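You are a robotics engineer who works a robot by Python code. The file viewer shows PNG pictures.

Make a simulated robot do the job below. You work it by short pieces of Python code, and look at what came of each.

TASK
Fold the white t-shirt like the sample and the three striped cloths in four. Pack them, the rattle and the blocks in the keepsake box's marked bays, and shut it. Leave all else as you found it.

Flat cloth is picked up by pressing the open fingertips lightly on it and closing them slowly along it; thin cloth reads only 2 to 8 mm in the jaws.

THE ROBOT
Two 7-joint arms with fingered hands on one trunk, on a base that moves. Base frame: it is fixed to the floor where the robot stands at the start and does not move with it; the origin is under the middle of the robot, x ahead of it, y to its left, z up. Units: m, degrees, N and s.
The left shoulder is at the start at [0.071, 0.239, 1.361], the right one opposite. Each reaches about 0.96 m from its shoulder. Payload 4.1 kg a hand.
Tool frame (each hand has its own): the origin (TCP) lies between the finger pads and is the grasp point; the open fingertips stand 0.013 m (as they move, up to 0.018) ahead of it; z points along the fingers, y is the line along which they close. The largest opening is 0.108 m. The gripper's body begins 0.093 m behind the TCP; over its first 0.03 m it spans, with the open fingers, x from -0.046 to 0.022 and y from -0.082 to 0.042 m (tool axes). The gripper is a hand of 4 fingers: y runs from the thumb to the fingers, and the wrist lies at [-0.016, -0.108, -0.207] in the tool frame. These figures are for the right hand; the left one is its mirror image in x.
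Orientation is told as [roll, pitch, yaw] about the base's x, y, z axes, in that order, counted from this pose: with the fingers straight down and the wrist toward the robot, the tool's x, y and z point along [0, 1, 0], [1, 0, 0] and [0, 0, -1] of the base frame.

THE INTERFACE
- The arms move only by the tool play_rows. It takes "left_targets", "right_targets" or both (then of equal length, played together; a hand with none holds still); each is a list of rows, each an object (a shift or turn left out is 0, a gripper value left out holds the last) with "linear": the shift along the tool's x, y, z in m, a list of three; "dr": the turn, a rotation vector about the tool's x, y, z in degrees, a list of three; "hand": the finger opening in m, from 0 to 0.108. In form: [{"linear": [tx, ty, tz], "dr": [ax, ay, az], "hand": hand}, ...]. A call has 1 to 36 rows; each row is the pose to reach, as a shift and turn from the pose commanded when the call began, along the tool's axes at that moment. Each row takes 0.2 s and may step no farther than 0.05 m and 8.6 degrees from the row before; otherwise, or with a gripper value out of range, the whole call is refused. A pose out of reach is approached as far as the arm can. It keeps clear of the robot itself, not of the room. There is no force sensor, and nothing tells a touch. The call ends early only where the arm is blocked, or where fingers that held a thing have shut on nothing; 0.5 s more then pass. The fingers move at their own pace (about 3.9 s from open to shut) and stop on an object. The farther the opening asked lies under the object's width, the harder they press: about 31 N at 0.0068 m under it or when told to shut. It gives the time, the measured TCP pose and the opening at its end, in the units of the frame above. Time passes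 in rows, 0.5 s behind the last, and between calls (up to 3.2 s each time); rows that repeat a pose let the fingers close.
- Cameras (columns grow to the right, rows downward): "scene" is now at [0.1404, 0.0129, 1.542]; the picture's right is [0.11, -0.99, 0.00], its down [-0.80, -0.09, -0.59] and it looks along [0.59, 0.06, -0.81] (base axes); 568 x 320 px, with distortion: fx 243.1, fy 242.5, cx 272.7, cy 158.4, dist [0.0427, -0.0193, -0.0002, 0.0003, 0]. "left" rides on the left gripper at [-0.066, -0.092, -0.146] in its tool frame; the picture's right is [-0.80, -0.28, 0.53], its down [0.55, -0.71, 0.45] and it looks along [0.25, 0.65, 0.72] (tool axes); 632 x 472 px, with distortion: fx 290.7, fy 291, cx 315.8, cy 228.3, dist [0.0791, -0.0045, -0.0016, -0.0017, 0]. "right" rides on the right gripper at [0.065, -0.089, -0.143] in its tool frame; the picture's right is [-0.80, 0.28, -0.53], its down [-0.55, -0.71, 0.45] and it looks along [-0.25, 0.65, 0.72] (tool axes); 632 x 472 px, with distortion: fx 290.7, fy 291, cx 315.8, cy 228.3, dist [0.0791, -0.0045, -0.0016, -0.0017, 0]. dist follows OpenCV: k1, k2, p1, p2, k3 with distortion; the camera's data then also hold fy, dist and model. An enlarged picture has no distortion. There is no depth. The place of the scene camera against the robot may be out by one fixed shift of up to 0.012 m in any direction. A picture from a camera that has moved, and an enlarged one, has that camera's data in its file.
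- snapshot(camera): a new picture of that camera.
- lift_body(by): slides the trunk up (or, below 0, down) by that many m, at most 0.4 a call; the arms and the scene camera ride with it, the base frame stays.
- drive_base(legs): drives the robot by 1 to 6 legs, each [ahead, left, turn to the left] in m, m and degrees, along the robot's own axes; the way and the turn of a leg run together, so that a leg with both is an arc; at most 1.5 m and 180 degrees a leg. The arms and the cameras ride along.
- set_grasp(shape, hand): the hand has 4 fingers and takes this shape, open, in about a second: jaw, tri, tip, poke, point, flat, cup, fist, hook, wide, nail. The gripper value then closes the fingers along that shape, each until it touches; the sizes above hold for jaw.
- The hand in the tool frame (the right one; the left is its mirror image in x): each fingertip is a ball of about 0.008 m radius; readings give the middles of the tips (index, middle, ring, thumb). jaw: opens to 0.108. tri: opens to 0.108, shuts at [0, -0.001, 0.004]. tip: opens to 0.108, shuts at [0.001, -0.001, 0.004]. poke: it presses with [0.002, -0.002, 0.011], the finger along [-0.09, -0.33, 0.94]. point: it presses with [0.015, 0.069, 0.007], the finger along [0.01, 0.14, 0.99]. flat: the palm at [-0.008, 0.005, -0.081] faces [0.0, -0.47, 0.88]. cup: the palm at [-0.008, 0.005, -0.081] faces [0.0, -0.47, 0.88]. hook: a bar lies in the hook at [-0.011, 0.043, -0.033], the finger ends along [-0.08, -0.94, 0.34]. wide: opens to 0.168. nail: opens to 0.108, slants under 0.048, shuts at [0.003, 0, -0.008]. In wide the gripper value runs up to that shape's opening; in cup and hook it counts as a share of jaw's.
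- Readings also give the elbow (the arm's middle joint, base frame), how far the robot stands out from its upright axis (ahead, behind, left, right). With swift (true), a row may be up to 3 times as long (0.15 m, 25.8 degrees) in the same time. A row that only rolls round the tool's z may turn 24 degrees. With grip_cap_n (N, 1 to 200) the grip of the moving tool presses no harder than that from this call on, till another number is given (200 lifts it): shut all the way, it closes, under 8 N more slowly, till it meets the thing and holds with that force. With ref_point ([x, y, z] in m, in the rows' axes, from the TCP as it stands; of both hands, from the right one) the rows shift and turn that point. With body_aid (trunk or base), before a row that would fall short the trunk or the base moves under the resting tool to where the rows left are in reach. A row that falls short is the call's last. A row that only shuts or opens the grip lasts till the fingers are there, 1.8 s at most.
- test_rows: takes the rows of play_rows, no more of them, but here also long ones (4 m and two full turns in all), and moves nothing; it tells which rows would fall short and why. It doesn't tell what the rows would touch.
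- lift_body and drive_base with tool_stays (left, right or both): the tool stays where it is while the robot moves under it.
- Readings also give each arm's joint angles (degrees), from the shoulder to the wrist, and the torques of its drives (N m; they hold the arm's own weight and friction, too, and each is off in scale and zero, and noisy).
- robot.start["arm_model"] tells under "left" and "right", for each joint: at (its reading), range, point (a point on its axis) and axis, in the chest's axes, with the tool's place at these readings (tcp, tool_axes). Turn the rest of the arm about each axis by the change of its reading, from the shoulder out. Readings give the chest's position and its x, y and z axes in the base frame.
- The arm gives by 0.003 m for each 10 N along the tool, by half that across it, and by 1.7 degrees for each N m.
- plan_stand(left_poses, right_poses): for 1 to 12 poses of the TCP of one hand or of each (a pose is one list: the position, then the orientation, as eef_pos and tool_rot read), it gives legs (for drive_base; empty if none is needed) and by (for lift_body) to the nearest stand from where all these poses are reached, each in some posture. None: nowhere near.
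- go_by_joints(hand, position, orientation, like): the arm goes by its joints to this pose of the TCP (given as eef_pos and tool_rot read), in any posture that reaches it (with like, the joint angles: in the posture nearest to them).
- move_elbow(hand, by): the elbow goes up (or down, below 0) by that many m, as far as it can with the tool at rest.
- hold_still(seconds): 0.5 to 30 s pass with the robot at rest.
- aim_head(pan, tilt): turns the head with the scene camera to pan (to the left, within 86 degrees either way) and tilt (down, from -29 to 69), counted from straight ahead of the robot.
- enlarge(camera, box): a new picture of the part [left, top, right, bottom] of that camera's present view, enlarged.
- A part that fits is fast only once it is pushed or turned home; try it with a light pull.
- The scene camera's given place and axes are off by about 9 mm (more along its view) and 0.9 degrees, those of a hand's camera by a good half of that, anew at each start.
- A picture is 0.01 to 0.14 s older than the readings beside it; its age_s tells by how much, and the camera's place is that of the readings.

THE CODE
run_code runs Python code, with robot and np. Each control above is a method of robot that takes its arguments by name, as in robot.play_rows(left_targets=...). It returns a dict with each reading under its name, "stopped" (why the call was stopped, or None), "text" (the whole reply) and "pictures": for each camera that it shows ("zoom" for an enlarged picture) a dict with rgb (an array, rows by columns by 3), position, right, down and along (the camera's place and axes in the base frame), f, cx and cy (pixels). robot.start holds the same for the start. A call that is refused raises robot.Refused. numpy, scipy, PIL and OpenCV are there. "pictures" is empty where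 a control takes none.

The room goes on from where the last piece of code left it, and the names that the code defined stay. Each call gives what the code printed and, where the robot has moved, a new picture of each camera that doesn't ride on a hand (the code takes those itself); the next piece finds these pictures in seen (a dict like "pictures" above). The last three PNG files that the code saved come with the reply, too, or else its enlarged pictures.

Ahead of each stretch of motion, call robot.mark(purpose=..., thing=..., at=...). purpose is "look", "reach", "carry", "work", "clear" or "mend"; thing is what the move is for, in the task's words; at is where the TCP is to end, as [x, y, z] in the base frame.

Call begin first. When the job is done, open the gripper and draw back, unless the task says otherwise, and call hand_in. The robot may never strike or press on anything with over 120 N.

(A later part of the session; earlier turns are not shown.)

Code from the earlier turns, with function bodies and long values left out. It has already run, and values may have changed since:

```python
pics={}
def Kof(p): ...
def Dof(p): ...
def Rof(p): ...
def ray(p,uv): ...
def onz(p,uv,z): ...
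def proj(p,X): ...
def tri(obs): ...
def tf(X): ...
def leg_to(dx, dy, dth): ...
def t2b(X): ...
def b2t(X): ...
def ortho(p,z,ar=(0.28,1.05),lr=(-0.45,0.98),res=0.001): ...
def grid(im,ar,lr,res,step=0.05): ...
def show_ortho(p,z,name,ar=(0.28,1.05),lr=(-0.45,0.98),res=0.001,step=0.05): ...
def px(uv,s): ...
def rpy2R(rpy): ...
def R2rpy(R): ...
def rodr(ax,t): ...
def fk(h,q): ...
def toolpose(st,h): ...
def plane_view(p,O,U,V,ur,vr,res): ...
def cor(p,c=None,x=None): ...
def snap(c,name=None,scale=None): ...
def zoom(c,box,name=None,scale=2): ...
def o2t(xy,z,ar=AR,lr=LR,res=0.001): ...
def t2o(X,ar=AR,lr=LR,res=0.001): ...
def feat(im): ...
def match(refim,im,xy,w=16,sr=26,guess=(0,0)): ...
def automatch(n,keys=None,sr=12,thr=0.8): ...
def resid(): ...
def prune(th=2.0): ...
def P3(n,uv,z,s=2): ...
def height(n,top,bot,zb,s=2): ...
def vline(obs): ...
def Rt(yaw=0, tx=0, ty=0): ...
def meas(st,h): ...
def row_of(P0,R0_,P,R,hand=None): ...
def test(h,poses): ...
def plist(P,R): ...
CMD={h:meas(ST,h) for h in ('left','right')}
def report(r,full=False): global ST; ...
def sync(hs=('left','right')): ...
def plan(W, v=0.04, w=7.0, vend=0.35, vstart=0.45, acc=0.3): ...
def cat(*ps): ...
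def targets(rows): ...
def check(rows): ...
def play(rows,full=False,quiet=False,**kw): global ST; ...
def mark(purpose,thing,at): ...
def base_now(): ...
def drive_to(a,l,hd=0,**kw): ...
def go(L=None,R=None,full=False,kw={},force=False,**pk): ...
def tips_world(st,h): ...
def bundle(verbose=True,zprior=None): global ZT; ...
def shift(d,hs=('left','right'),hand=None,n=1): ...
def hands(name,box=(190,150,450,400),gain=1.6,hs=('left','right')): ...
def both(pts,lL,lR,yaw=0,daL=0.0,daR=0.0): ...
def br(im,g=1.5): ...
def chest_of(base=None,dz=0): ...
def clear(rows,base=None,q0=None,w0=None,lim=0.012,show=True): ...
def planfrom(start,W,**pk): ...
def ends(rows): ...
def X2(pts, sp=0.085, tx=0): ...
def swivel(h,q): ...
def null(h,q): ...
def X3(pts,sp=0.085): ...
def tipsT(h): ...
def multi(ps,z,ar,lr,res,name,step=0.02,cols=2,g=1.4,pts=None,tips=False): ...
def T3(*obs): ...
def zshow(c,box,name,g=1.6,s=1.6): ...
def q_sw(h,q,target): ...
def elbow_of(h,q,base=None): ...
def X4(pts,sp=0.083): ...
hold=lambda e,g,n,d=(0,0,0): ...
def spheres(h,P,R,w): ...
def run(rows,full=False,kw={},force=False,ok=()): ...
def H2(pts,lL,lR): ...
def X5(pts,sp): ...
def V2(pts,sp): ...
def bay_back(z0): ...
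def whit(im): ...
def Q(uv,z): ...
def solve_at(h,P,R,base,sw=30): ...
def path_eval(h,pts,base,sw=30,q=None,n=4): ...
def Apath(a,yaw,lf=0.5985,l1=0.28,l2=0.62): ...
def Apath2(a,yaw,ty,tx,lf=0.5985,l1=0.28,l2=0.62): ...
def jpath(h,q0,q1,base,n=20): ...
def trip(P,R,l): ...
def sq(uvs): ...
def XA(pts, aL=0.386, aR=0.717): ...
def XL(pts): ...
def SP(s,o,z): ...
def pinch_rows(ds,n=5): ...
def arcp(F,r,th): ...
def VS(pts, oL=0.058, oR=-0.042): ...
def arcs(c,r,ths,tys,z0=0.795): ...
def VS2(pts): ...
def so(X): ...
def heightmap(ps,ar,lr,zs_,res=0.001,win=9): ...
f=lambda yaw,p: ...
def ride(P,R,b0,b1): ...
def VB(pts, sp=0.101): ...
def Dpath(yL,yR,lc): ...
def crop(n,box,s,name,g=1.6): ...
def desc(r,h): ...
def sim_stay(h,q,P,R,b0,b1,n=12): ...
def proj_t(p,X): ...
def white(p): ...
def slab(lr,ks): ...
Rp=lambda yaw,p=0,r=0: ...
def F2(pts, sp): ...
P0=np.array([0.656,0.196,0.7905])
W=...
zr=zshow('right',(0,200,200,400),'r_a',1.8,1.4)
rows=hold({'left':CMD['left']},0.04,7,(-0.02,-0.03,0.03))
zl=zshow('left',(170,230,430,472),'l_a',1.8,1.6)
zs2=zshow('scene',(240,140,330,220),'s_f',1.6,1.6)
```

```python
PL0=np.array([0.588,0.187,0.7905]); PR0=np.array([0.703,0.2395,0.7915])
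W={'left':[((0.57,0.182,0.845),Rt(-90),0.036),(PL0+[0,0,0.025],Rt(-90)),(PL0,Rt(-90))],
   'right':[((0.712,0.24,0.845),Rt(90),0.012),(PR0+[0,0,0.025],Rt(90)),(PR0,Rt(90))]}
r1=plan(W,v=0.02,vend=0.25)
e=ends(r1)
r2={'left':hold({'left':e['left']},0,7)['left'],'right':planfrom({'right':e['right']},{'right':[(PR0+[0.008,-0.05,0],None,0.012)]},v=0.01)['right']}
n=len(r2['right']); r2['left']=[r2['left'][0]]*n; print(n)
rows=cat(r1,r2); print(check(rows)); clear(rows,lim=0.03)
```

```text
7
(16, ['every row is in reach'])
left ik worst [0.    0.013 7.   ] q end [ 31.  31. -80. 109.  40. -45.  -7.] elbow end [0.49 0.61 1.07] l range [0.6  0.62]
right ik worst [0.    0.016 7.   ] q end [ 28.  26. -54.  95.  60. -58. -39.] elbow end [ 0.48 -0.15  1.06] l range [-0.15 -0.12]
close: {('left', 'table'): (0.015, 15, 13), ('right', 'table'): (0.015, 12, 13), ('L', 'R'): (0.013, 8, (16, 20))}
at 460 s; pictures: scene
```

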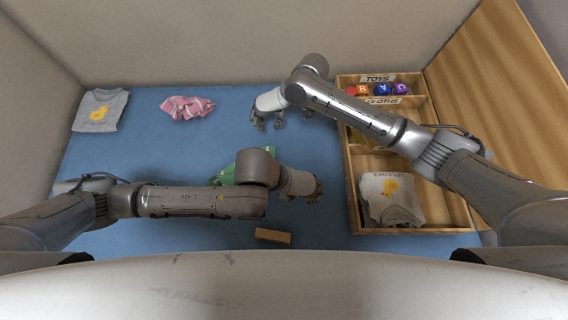

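```python
PR0=np.array([0.704,0.240,0.7915])
W={'left':[((0.57,0.182,0.845),Rt(-90),0.036),(PL0+[0,0,0.025],Rt(-90)),(PL0,Rt(-90))],
   'right':[((0.712,0.24,0.845),Rt(97),0.013),(PR0+[0,0,0.025],Rt(98)),(PR0,Rt(98))]}
r1=plan(W,v=0.02,vend=0.25)
e=ends(r1)
r2=planfrom({'right':e['right']},{'right':[(PR0+[0.010,-0.05,0],Rt(95),0.013)]},v=0.01)
r2['left']=hold({'left':e['left']},0,len(r2['right']))['left']
e=ends(r2); r3={'left':hold({'left':e['left']},0,4)['left'],'right':[(e['right'][0]+[0,0.003*i,0.004*i],e['right'][1],0.036) for i in (1,2,3,4)]}
rows=cat(r1,r2,r3); clear(rows,lim=0.03)
mark('mend','green striped cloth',PL0)
run(rows,full=True)
zr=zshow('right',(100,200,400,472),'r_a',1.8,1.4)
zl=zshow('left',(170,230,430,472),'l_a',1.8,1.4)
multi([zr,zl],0.781,(0.56,0.76),(0.12,0.32),0.0003,'g_o',step=0.02,tips=True)
```

```text
left ik worst [0.    0.013 7.   ] q end [ 31.  31. -80. 109.  40. -45.  -7.] elbow end [0.49 0.61 1.07] l range [0.6  0.62]
right ik worst [0.    0.007 4.   ] q end [ 30.  26. -55.  94.  63. -61. -42.] elbow end [ 0.5  -0.15  1.06] l range [-0.15 -0.11]
close: {('left', 'table'): (0.015, 19, 13), ('right', 'table'): (0.015, 12, 13), ('L', 'R'): (0.025, 6, (16, 20))}
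close {}
L [0.5891 0.186  0.7921] err mm [ 1.1 -1.   1.6] deg [ 0.2 -0.  -0.1] w 0.0 elbow [0.49 0.61 1.07]
   q [31.3, 30.5, -80.1, 108.9, 39.1, -46.1, -6.9] tau [10.82, 2.7, 3.32, 5.34, -0.4, 0.24, -0.02] 
   tips [[-0.0075, -0.0016, 0.0029], [0.0112, -0.0083, 0.0], [0.0284, 0.0001, 0.001], [-0.002, -0.0058, -0.001]]
R [0.7138 0.2008 0.8065] err mm [-0.2 -1.2 -1. ] deg [-0.1 -0.   0. ] w 0.0386 elbow [ 0.5  -0.15  1.07]
   q [30.2, 26.4, -54.7, 95.0, 63.5, -60.7, -42.6] tau [17.41, 3.28, 6.39, 6.26, -0.31, 0.64, -0.02] 
   tips [[0.0079, 0.0257, 0.0043], [-0.0105, 0.0264, 0.0038], [-0.0273, 0.026, 0.0015], [-0.0014, -0.0274, 0.0025]]
base [0.207 0.223] -0.1 chest z 1.3596 out [0.58, 0.29, 0.45, 0.45] t 464.0
at 464 s; pictures: scene, r_a.png, l_a.png, g_o.png
```

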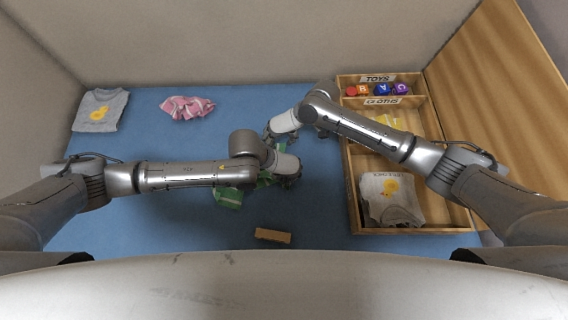

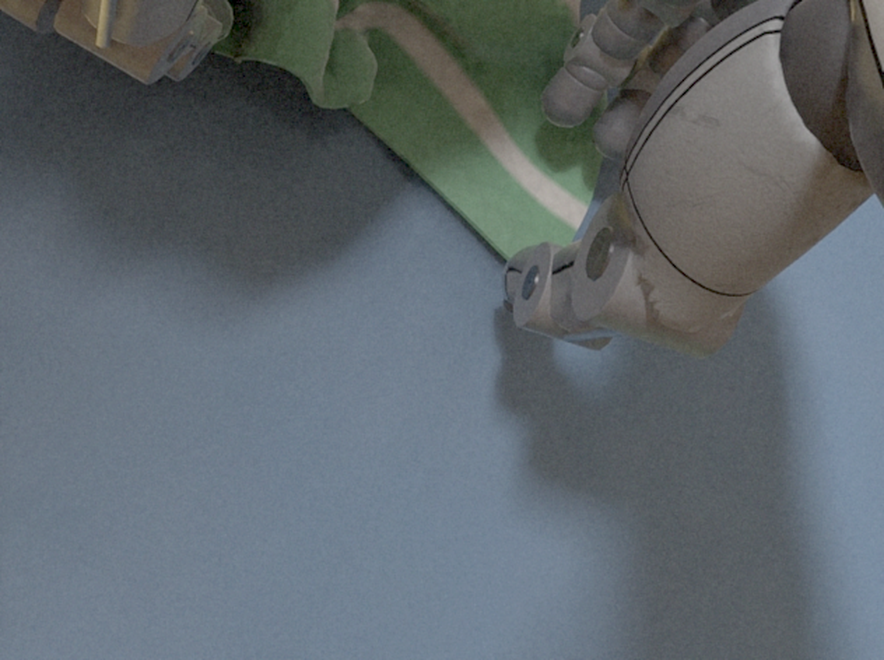

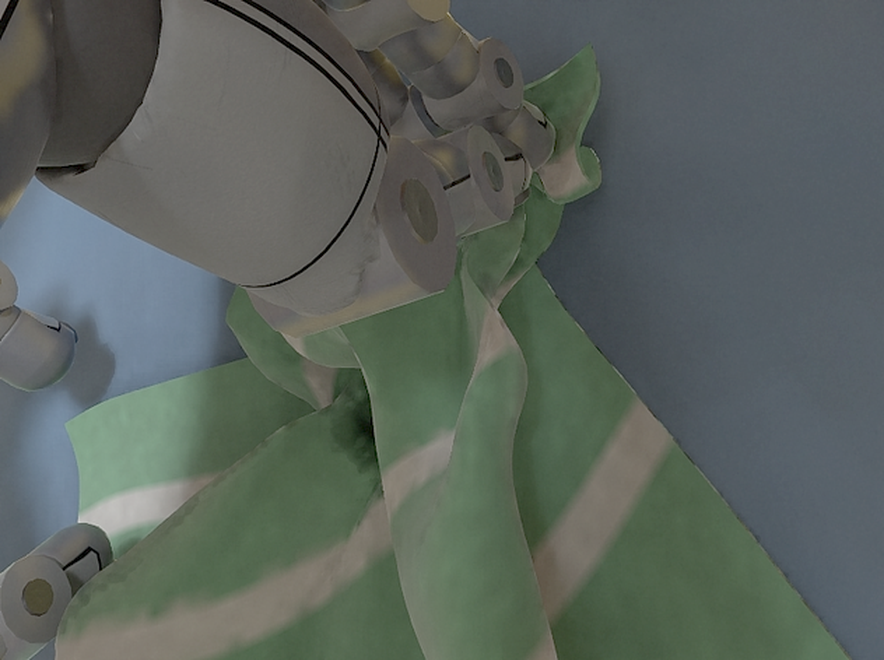

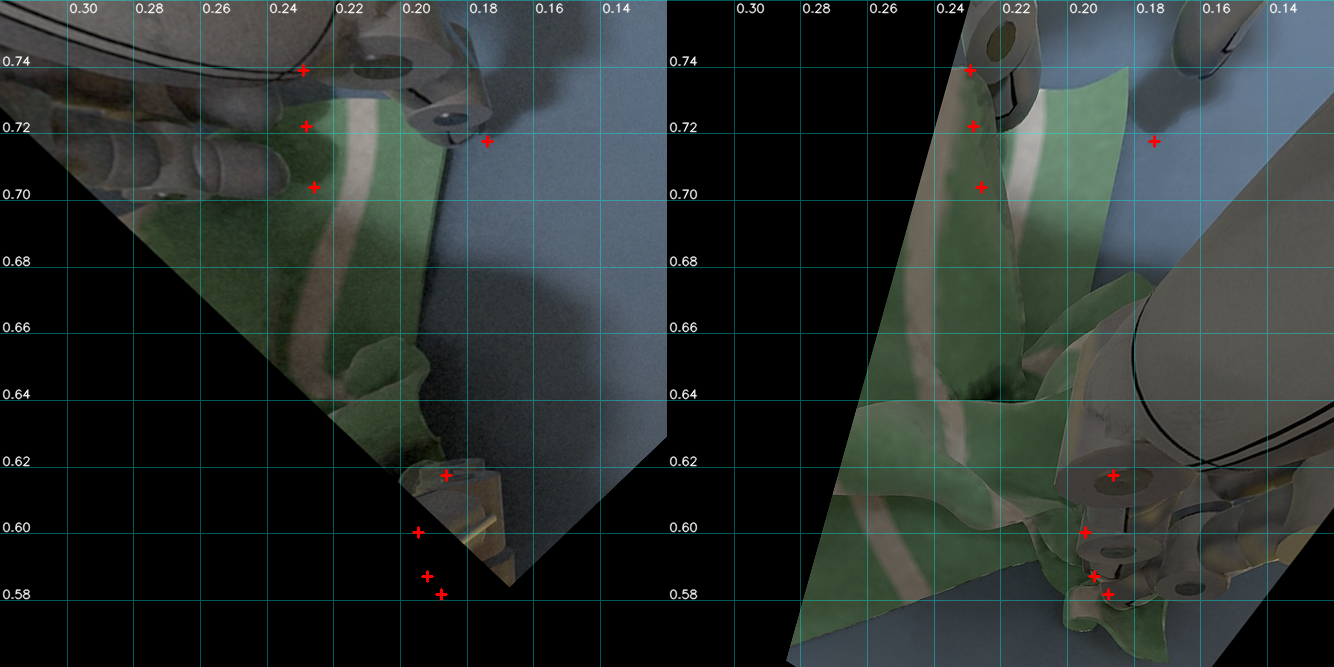

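```python
PR0=np.array([0.709,0.2195,0.7905])
rows=plan({'right':[(PR0+[0.001,-0.002,0.013],Rt(88),0.033),(PR0,Rt(84))]},v=0.012,vend=0.3)
mark('mend','green striped cloth',PR0)
run(rows)
play(shift((0,0,0),hs=('right',),hand=0,n=1),full=True)
W={'left':[((0.586,0.187,0.82),Rt(-90),0),((0.583,0.19,0.87),Rt(-90))],'right':[((0.718,0.214,0.82),Rt(86),0),((0.757,0.195,0.87),Rt(90))]}
rows=plan(W,v=0.025); run(rows,full=True)
hands('h_c',box=(100,150,480,472))
```

```text
close {}
L [0.5889 0.1861 0.7923] err mm [ 0.9 -0.9  1.8] deg [ 0.1 -0.  -0.1] w 0.0 elbow [0.49 0.61 1.07]
R [0.7089 0.2187 0.7929] err mm [-0.1 -0.8  2.4] deg [-0.3 -0.2  0.1] w 0.0318 elbow [ 0.47 -0.13  1.04]
base [0.207 0.223] -0.1 chest z 1.3598 out [0.56, 0.29, 0.45, 0.43] t 466.0
L [0.5889 0.1861 0.7924] err mm [ 0.9 -0.9  1.9] deg [-0.  -0.1 -0.1] w 0.0 elbow [0.49 0.61 1.07]
   q [31.3, 30.5, -80.1, 108.8, 39.3, -45.9, -7.0] tau [10.76, 1.88, 3.41, 4.78, -0.55, 0.09, 0.09] 
   tips [[-0.0084, 0.0008, 0.0043], [0.0112, -0.0083, 0.0], [0.0284, 0.0001, 0.001], [-0.0023, -0.0042, -0.001]]
R [0.7099 0.2186 0.7934] err mm [ 0.9 -0.9  2.9] deg [-0.1 -0.4  0.1] w 0.0 elbow [ 0.47 -0.13  1.04]
   q [25.8, 23.3, -54.3, 95.5, 51.5, -57.1, -30.3] tau [13.01, 2.42, 3.65, 4.49, -0.43, 0.0, -0.03] 
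   tips [[0.0076, 0.0016, 0.004], [-0.0086, 0.0033, 0.0041], [-0.027, 0.0012, 0.0011], [0.0009, -0.0072, 0.0035]]
base [0.207 0.223] -0.1 chest z 1.3597 out [0.56, 0.29, 0.45, 0.43] t 468.5
close {}
L [0.5839 0.1896 0.8692] err mm [ 0.9 -0.4 -0.8] deg [ 0.2 -0.  -0.1] w 0.0026 elbow [0.51 0.63 1.1 ]
   q [34.4, 34.1, -77.4, 121.4, 39.8, -54.4, -0.6] tau [13.94, 1.66, 5.84, 6.88, -0.82, 0.73, 0.07] 
   tips [[-0.0091, 0.0006, 0.0041], [0.0101, 0.0, 0.0034], [0.028, 0.0044, 0.0011], [-0.0008, -0.0107, 0.0001]]
R [0.7577 0.1929 0.8693] err mm [ 0.7 -2.1 -0.7] deg [-0.1 -0.1  0.3] w 0.0 elbow [ 0.52 -0.15  1.09]
   q [34.5, 28.2, -50.5, 97.9, 64.8, -64.5, -35.3] tau [19.03, 3.89, 7.11, 6.28, -0.58, 0.68, 0.09] 
   tips [[0.0105, 0.0029, 0.0053], [-0.0138, 0.0007, 0.0024], [-0.0281, -0.0021, 0.0007], [0.0012, -0.0057, 0.0035]]
base [0.207 0.223] -0.1 chest z 1.3596 out [0.62, 0.29, 0.47, 0.45] t 470.2
at 470 s; pictures: scene, h_c.png
```

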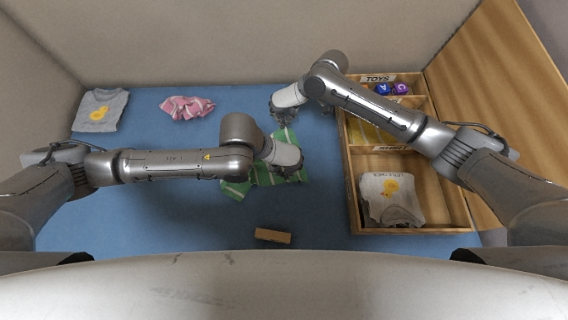

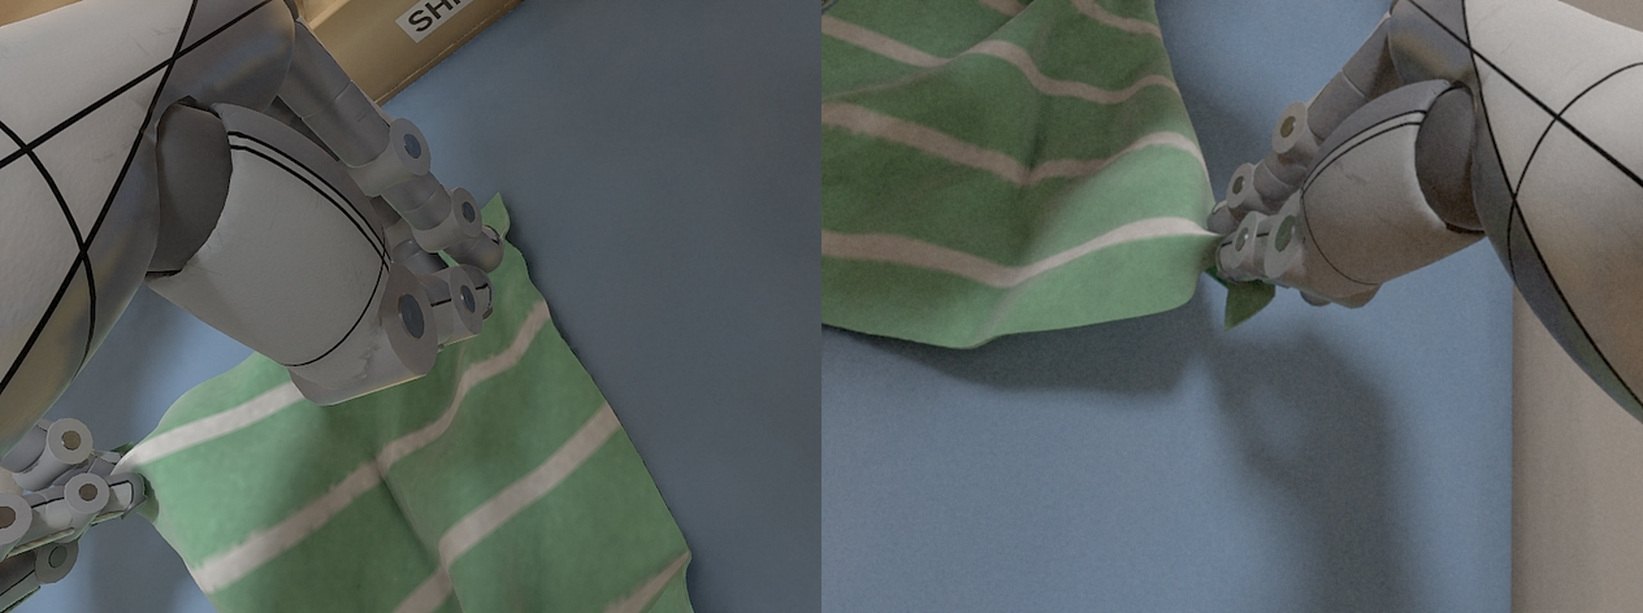

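```python
zl=zshow('left',(260,220,380,340),'l_a',1.8,1.4)
zr=zshow('right',(240,230,360,350),'r_a',1.8,1.4)
zl2=zshow('left',(80,370,200,470),'l_b',1.8,1.2)
```

```text
at 470 s; pictures: l_a.png, r_a.png, l_b.png
```

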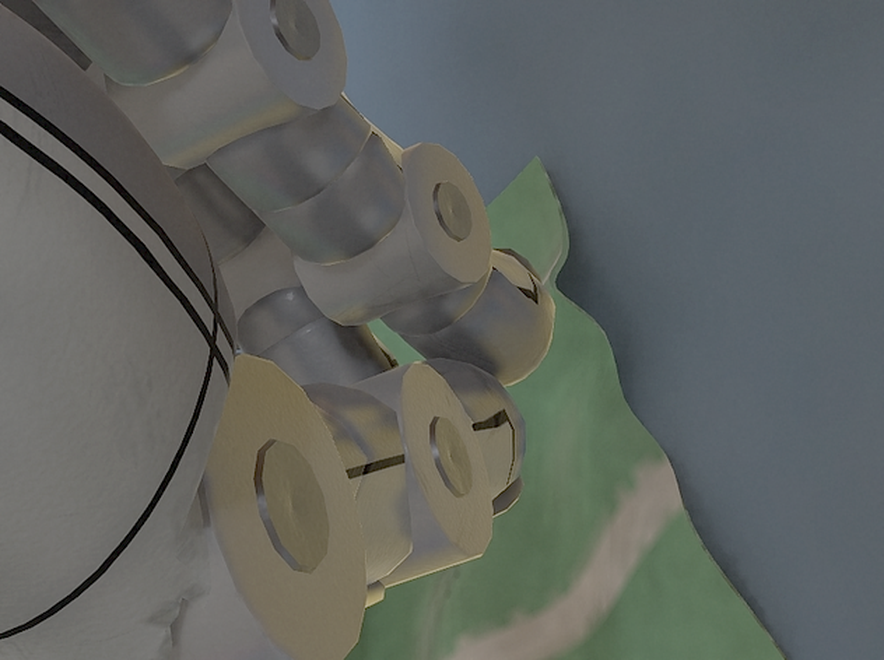

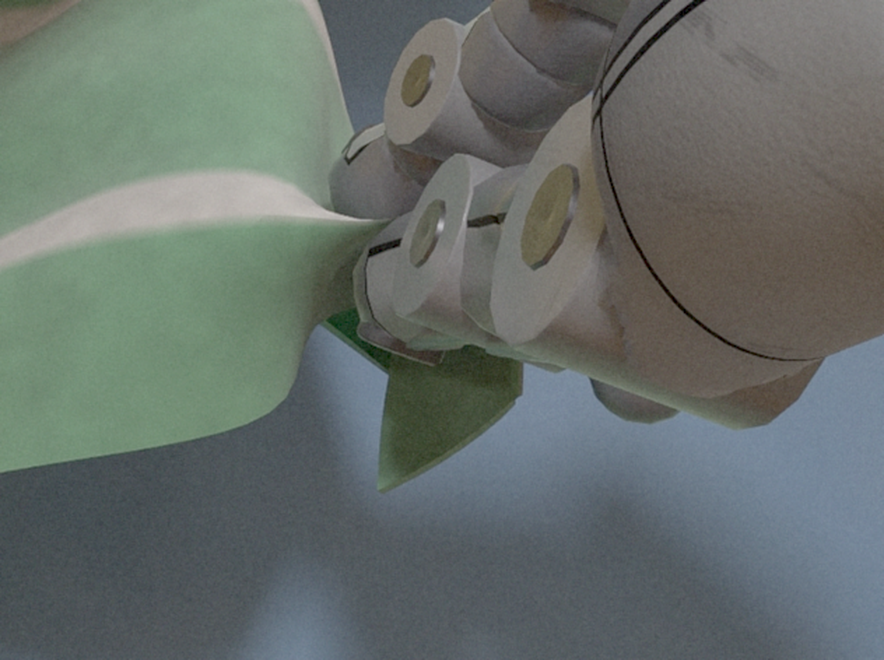

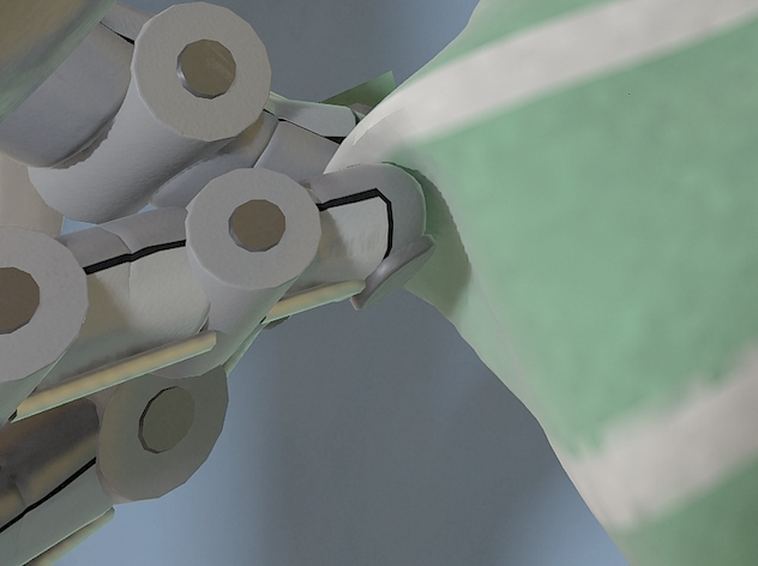

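```python
zl=zshow('left',(150,200,450,472),'l_a',1.8,1.4)
zs2=zshow('scene',(235,125,335,205),'s_f',1.6,1.6)
multi([zl,zs2],0.781,(0.52,0.72),(0.10,0.32),0.0003,'g_o',step=0.02,tips=True)
```

```text
at 470 s; pictures: l_a.png, s_f.png, g_o.png
```

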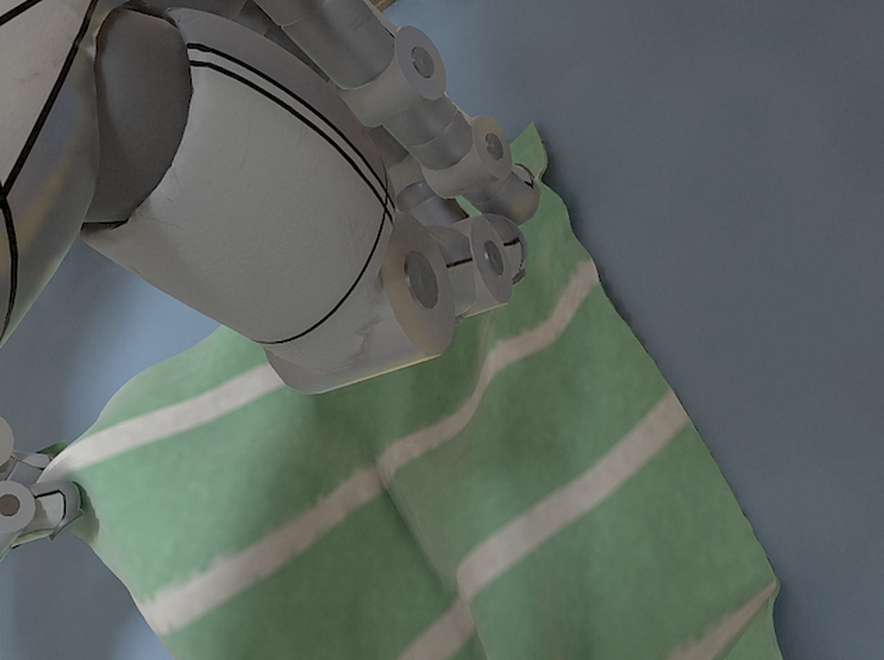

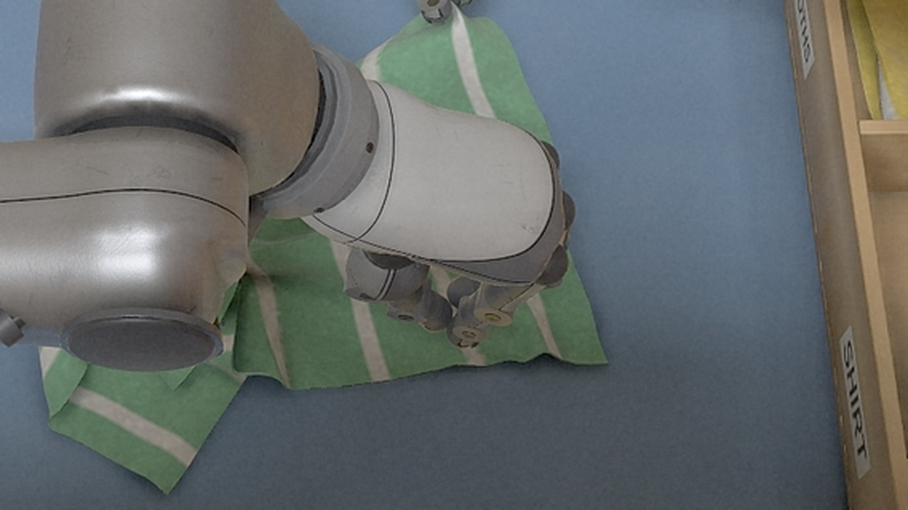

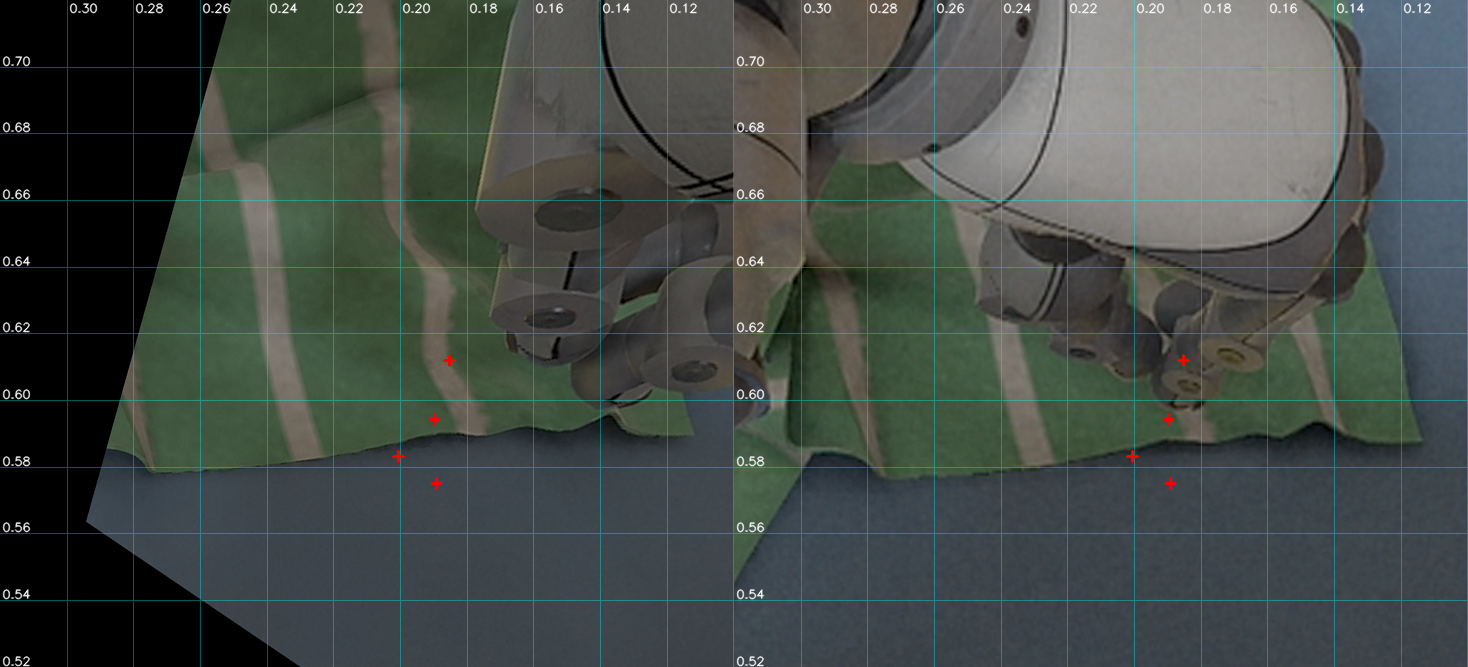

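```python
PL0=np.array([0.614,0.150,0.7903])
rows=plan({'left':[((0.60,0.165,0.85),Rt(-85),0.034),(PL0+[0,0,0.022],Rt(-80)),(PL0,Rt(-80))]},v=0.018,vend=0.25)
print(len(rows['left']))
rows['right']=hold({'right':CMD['right']},0,len(rows['left']))['right']
mark('mend','green striped cloth',PL0)
run(rows,full=True)
play(shift((0,0,0),hs=('left',),hand=0,n=1),full=True)
zl=zshow('left',(260,220,380,340),'l_b',1.8,1.2)
W={'left':[((0.613,0.152,0.82),Rt(-82),0),((0.605,0.17,0.88),Rt(-90))],'right':[((0.762,0.192,0.872),Rt(90),0),((0.78,0.175,0.88),Rt(90))]}
rows=plan(W,v=0.025); run(rows,full=True)
hands('h_c',box=(100,150,480,472))
```

```text
8
close {}
L [0.614  0.148  0.7928] err mm [ 0.  -2.   2.5] deg [-0.4  0.1 -0. ] w 0.0357 elbow [0.48 0.57 1.05]
   q [29.0, 24.1, -76.5, 103.8, 31.1, -48.2, 2.6] tau [10.51, 2.11, 2.69, 4.31, -0.6, -0.28, 0.02] 
   tips [[-0.0087, 0.0236, 0.0037], [0.0108, 0.0234, 0.0045], [0.028, 0.0251, 0.0], [0.0011, -0.026, 0.0026]]
R [0.7569 0.1937 0.8692] err mm [-0.1 -1.3 -0.8] deg [-0.1 -0.1  0.3] w 0.0 elbow [ 0.52 -0.15  1.09]
   q [34.5, 28.1, -50.5, 97.7, 64.7, -64.4, -35.3] tau [19.61, 3.32, 7.19, 5.84, -0.41, 0.71, -0.03] 
   tips [[0.0105, 0.0029, 0.0053], [-0.0138, 0.0007, 0.0024], [-0.0281, -0.0021, 0.0007], [0.0012, -0.0057, 0.0035]]
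base [0.207 0.223] -0.1 chest z 1.3598 out [0.61, 0.29, 0.41, 0.45] t 472.3
L [0.6145 0.1488 0.7936] err mm [ 0.5 -1.2  3.3] deg [-0.1  0.1  0.1] w 0.0 elbow [0.48 0.57 1.05]
   q [29.2, 24.1, -76.5, 104.0, 31.2, -48.6, 2.7] tau [9.42, 1.45, 2.61, 4.51, -0.34, 0.1, -0.08] 
   tips [[-0.0091, 0.0023, 0.0053], [0.0104, 0.0027, 0.0034], [0.0282, 0.0001, 0.0007], [-0.0015, -0.0081, 0.0038]]
R [0.7571 0.1939 0.8693] err mm [ 0.1 -1.1 -0.7] deg [-0.1 -0.1  0.3] w 0.0 elbow [ 0.52 -0.15  1.09]
   q [34.5, 28.1, -50.5, 97.8, 64.8, -64.5, -35.3] tau [18.89, 4.37, 7.16, 6.4, -0.49, 0.69, 0.05] 
   tips [[0.0105, 0.0029, 0.0053], [-0.0138, 0.0007, 0.0024], [-0.0281, -0.0021, 0.0007], [0.0012, -0.0057, 0.0035]]
base [0.207 0.223] -0.1 chest z 1.3597 out [0.61, 0.29, 0.41, 0.45] t 474.6
close {}
L [0.6047 0.1695 0.8795] err mm [-0.3 -0.5 -0.5] deg [ 0.1 -0.1  0.1] w 0.0 elbow [0.53 0.61 1.1 ]
   q [37.6, 31.5, -76.4, 118.6, 43.0, -54.9, -0.8] tau [15.26, 1.09, 6.6, 7.23, -1.14, 0.8, 0.08] 
   tips [[-0.0098, 0.0041, 0.005], [0.0088, 0.0043, 0.0037], [0.0282, 0.0001, 0.0007], [-0.0009, -0.0066, 0.004]]
R [0.7803 0.1735 0.879 ] err mm [ 0.3 -1.5 -1. ] deg [-0.1 -0.1  0.3] w 0.0 elbow [ 0.53 -0.16  1.1 ]
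   q [36.4, 29.6, -48.7, 95.4, 68.7, -65.2, -38.4] tau [19.99, 4.54, 7.2, 5.64, -0.52, 0.68, 0.07] 
   tips [[0.0105, 0.0029, 0.0053], [-0.0138, 0.0007, 0.0024], [-0.0281, -0.0021, 0.0007], [0.0012, -0.0057, 0.0035]]
base [0.207 0.223] -0.1 chest z 1.3597 out [0.64, 0.29, 0.45, 0.46] t 476.4
at 477 s; pictures: scene, l_b.png, h_c.png
```

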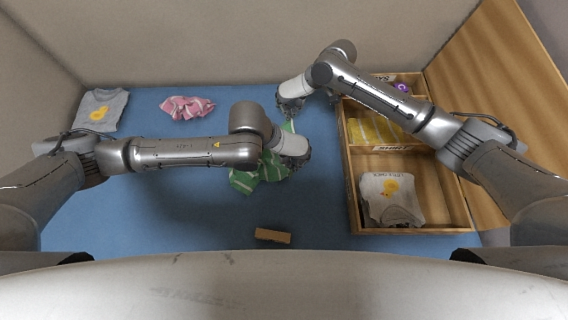

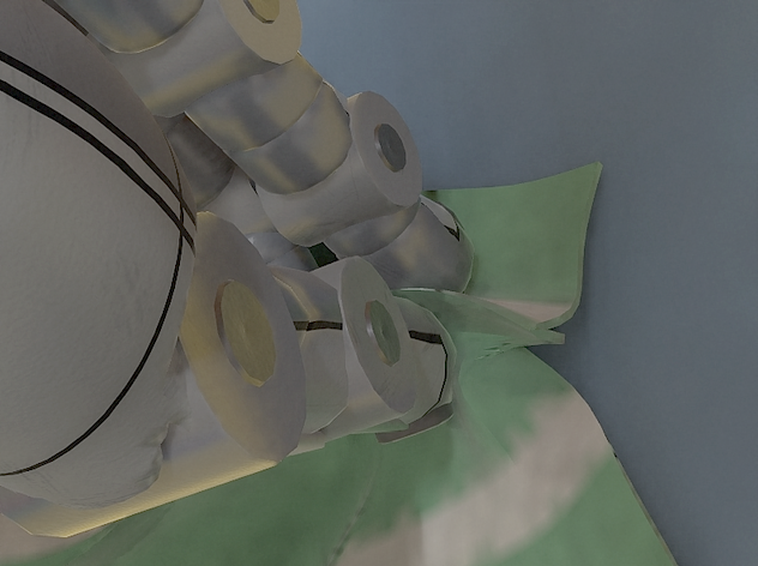

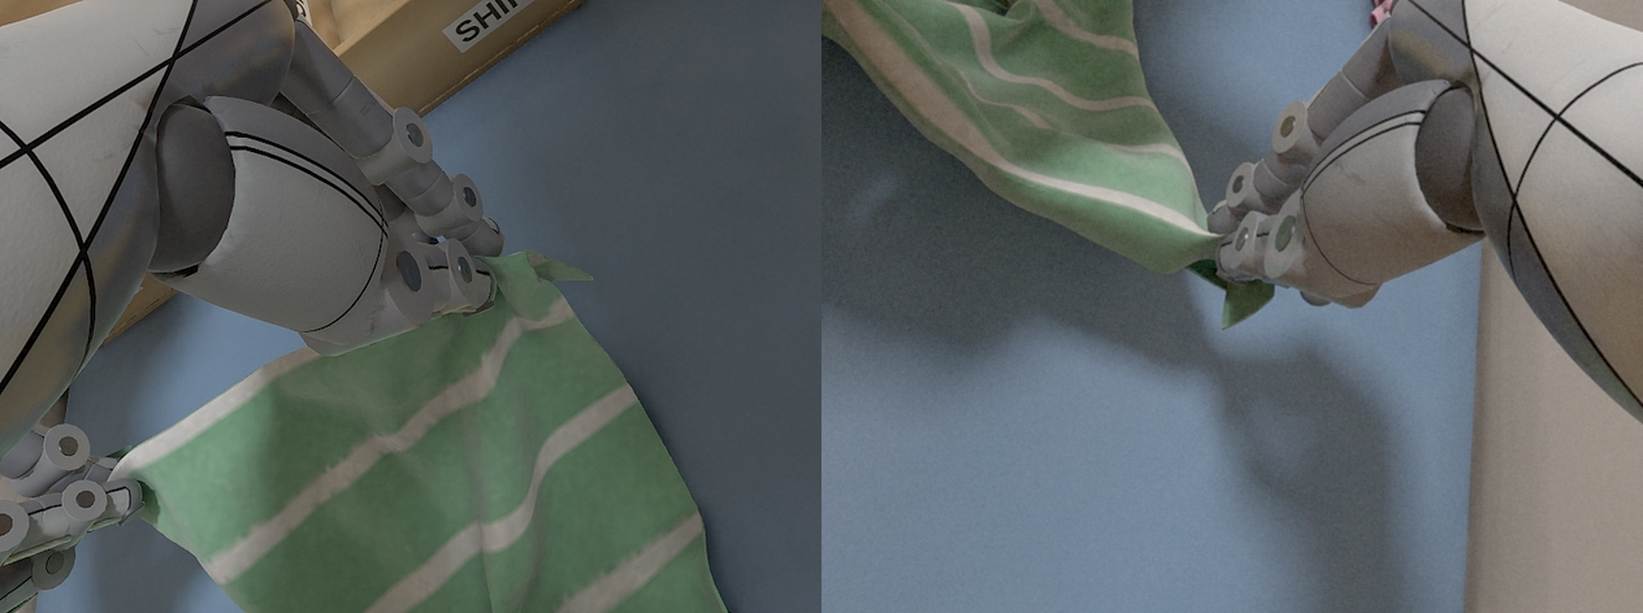

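```python
def F3(pts,sp=0.187,ac=0.70,dl=0.0,dz=0.0):  # l,z,lean(+ fingers to the left),pitch,opening
    return {'left':[((ac-sp/2,l+dl,z+dz),Rp(-90,p,r),g) for l,z,r,p,g in pts],'right':[((ac+sp/2,l-dl,z-dz),Rp(90,p,r),g) for l,z,r,p,g in pts]}
mark('mend','green striped cloth',(0.70,0.12,1.125))
r=robot.lift_body(by=0.068)
for k in ('left','right'): CMD[k]=(CMD[k][0]+[0,0,0.068],CMD[k][1])
report(r)
rows=plan(F3([(0.16,1.04,0,4,0),(0.125,1.125,0,10,0)],dz=-0.003),v=0.03,vend=0.2)
print(check(rows)); q=clear(rows,lim=0.04)
r2=planfrom(ends(rows),F3([(0.15,1.09,0,8,0),(0.225,1.035,0,4,0),(0.30,0.958,0,0,0),(0.318,0.925,0,0,0),(0.27,0.89,-20,0,0),(0.20,0.815,-28,0,0),(0.186,0.792,0,0,0)]),v=0.025)
clear(r2,q0=q,lim=0.04)
```

```text
L [0.6049 0.1692 0.9468] err mm [-0.1 -0.8 -1.2] deg [ 0.1 -0.2  0.1] w 0.0 elbow [0.53 0.61 1.17]
R [0.7802 0.1733 0.9465] err mm [ 0.2 -1.7 -1.5] deg [-0.1 -0.   0.3] w 0.0 elbow [ 0.53 -0.16  1.17]
base [0.207 0.223] -0.1 chest z 1.4272 out [0.64, 0.29, 0.45, 0.46] t 477.9
(9, ['every row is in reach'])
left ik worst [0.    0.013 0.   ] q end [ 51.  27. -70. 135.  41. -74.  15.] elbow end [0.6  0.56 1.23] l range [0.56 0.61]
right ik worst [0.    0.012 0.   ] q end [ 42.  41. -39. 116.  72. -74. -29.] elbow end [ 0.55 -0.23  1.23] l range [-0.23 -0.16]
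close: {('right', 'lid3'): (0.035, 8, 25)}
left ik worst [0.    0.003 0.   ] q end [ 30.  26. -81.  95.  44. -38. -16.] elbow end [0.49 0.58 1.13] l range [0.57 0.72]
right ik worst [0.    0.015 0.   ] q end [ 38.  17. -55.  63.  75. -51. -61.] elbow end [ 0.54 -0.08  1.14] l range [-0.22 -0.01]
close: {('left', 'table'): (0.014, 21, 13), ('right', 'table'): (0.016, 24, 13), ('right', 'lid3'): (0.035, 0, 25)}
at 478 s; pictures: scene
```

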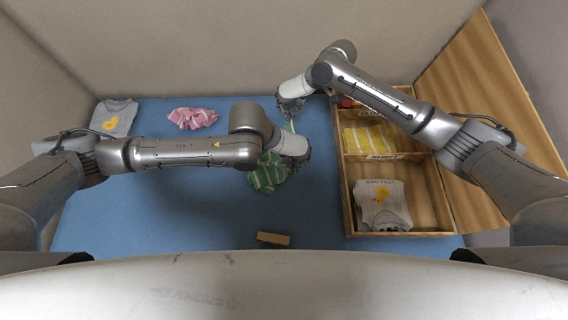

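```python
run(rows,full=True)
hands('h_c',box=(0,100,632,472))
zs2=zshow('scene',(220,90,380,230),'s_f',1.6,1.6)
```

```text
close {}
L [0.6066 0.1248 1.1214] err mm [ 0.1 -0.2 -0.6] deg [-0.  -0.3  0.2] w 0.0 elbow [0.6  0.56 1.23]
   q [51.4, 27.0, -70.5, 135.1, 41.3, -74.3, 15.1] tau [15.78, 1.11, 7.04, 4.59, -1.23, 0.69, 0.08] 
   tips [[-0.0098, 0.0041, 0.005], [0.0089, 0.0039, 0.0048], [0.0282, 0.0001, 0.0007], [-0.0009, -0.0066, 0.004]]
R [0.7939 0.1229 1.127 ] err mm [ 0.4 -2.1 -1. ] deg [-0.2  0.1 -0.1] w 0.0 elbow [ 0.55 -0.23  1.24]
   q [41.7, 42.3, -38.5, 116.7, 72.8, -73.7, -29.0] tau [20.1, 7.38, 8.56, 3.91, -0.8, 0.84, 0.02] 
   tips [[0.0118, 0.0094, 0.0062], [-0.0115, -0.0056, 0.0], [-0.0271, -0.0008, 0.0004], [0.0032, 0.0029, 0.0008]]
base [0.207 0.223] -0.1 chest z 1.4272 out [0.62, 0.29, 0.41, 0.53] t 484.3
at 485 s; pictures: scene, h_c.png, s_f.png
```

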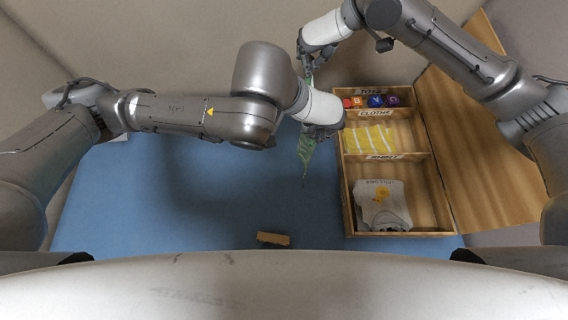

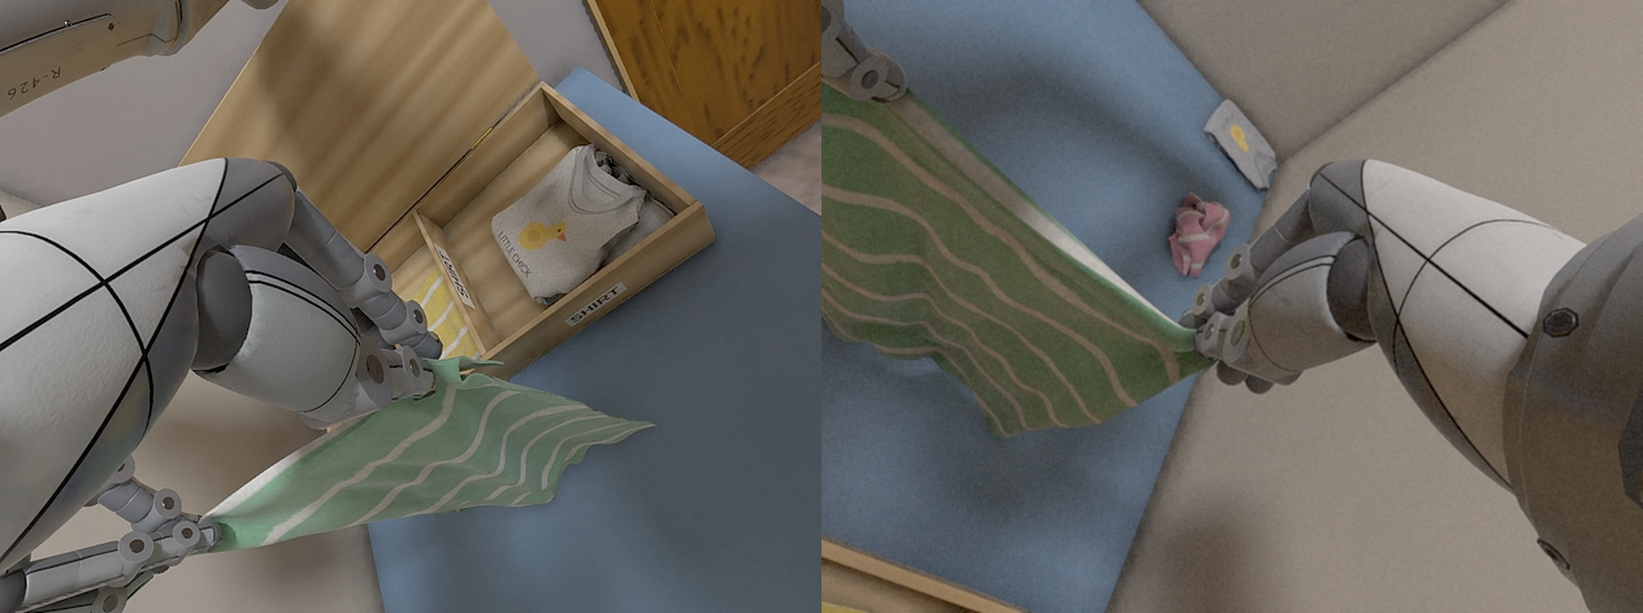

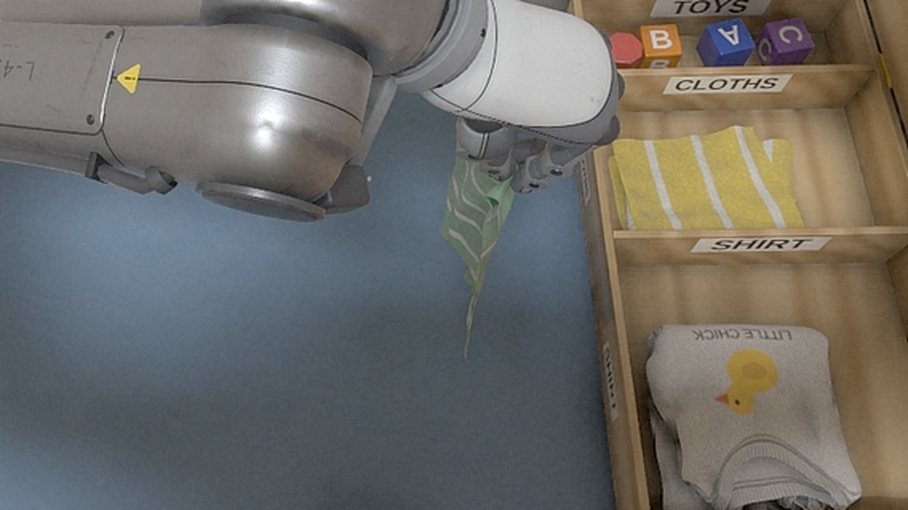

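```python
zr=zshow('right',(240,230,360,350),'r_a',1.8,1.2)
zl2=zshow('left',(120,400,240,472),'l_b',1.8,1.2)
zl3=zshow('left',(340,300,520,440),'l_c',1.8,1.4)
```

```text
at 489 s; pictures: r_a.png, l_b.png, l_c.png
```

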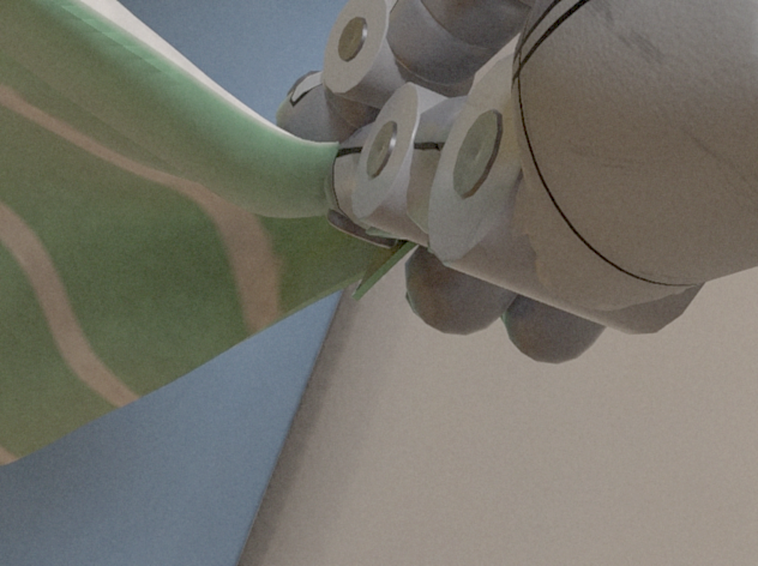

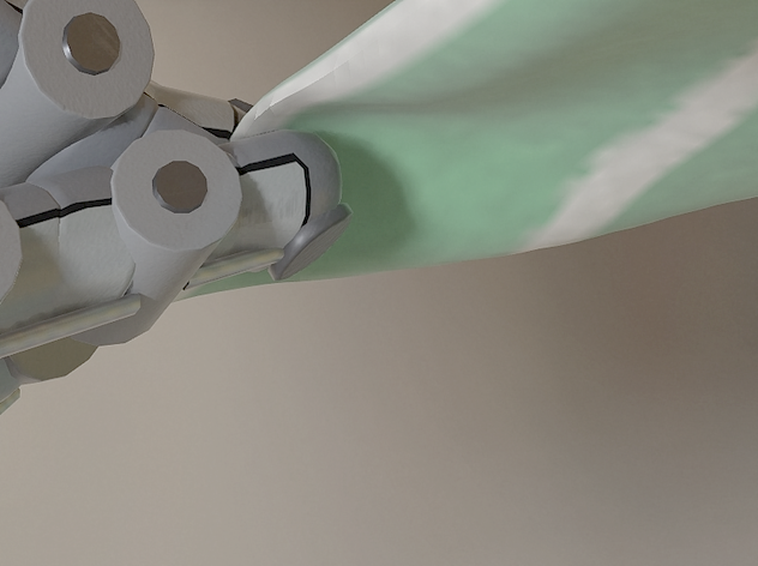

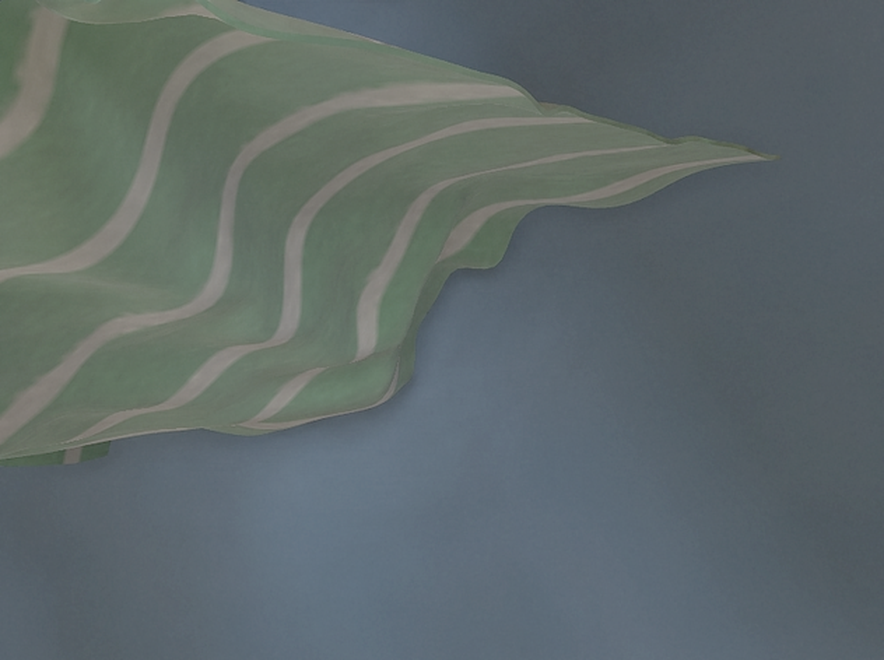

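```python
print(T3(('s_f',(466,358),1.6),('h_cl',(655,425),1.3)))
rows=plan(F3([(0.155,1.088,0,8,0),(0.235,1.033,0,4,0),(0.31,0.958,0,0,0),(0.326,0.925,0,0,0)],sp=0.183,dz=-0.003),v=0.022,vend=0.3)
mark('work','green striped cloth',(0.70,0.326,0.925))
run(rows,full=True)
hands('h_c',box=(0,100,632,472))
zs2=zshow('scene',(210,110,340,220),'s_f',1.6,1.6)
multi([zs2,pics['h_cl'],pics['h_cr']],0.78,(0.54,0.86),(0.08,0.40),0.0006,'g_o',step=0.02,cols=3)
```

```text
(array([0.5809, 0.1294, 0.8087]), [[0.7, -0.5], [1.1, 0.6]])
close {}
L [0.6085 0.3254 0.9212] err mm [ 0.  -0.6 -0.8] deg [-0.1  0.1 -0. ] w 0.0 elbow [0.47 0.73 1.23]
   q [32.5, 52.5, -74.9, 123.4, 53.6, -42.8, -16.5] tau [13.52, 7.58, 6.41, 6.08, -0.78, 0.69, 0.13] 
   tips [[-0.0098, 0.0041, 0.005], [0.0096, 0.0035, 0.0037], [0.0282, 0.0001, 0.0007], [-0.0009, -0.0066, 0.004]]
R [0.792  0.3249 0.9279] err mm [ 0.5 -1.1 -0.1] deg [-0.1  0.1 -0. ] w 0.0 elbow [ 0.57 -0.03  1.17]
   q [44.1, 11.7, -55.0, 78.5, 62.2, -60.7, -34.0] tau [21.84, 0.05, 6.59, 6.51, -0.51, 0.64, 0.1] 
   tips [[0.0118, 0.0094, 0.0062], [-0.0119, -0.0054, 0.0005], [-0.0271, -0.0008, 0.0004], [0.0032, 0.0029, 0.0008]]
base [0.207 0.223] -0.1 chest z 1.4263 out [0.65, 0.29, 0.58, 0.33] t 493.6
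at 494 s; pictures: scene, h_c.png, s_f.png, g_o.png
```

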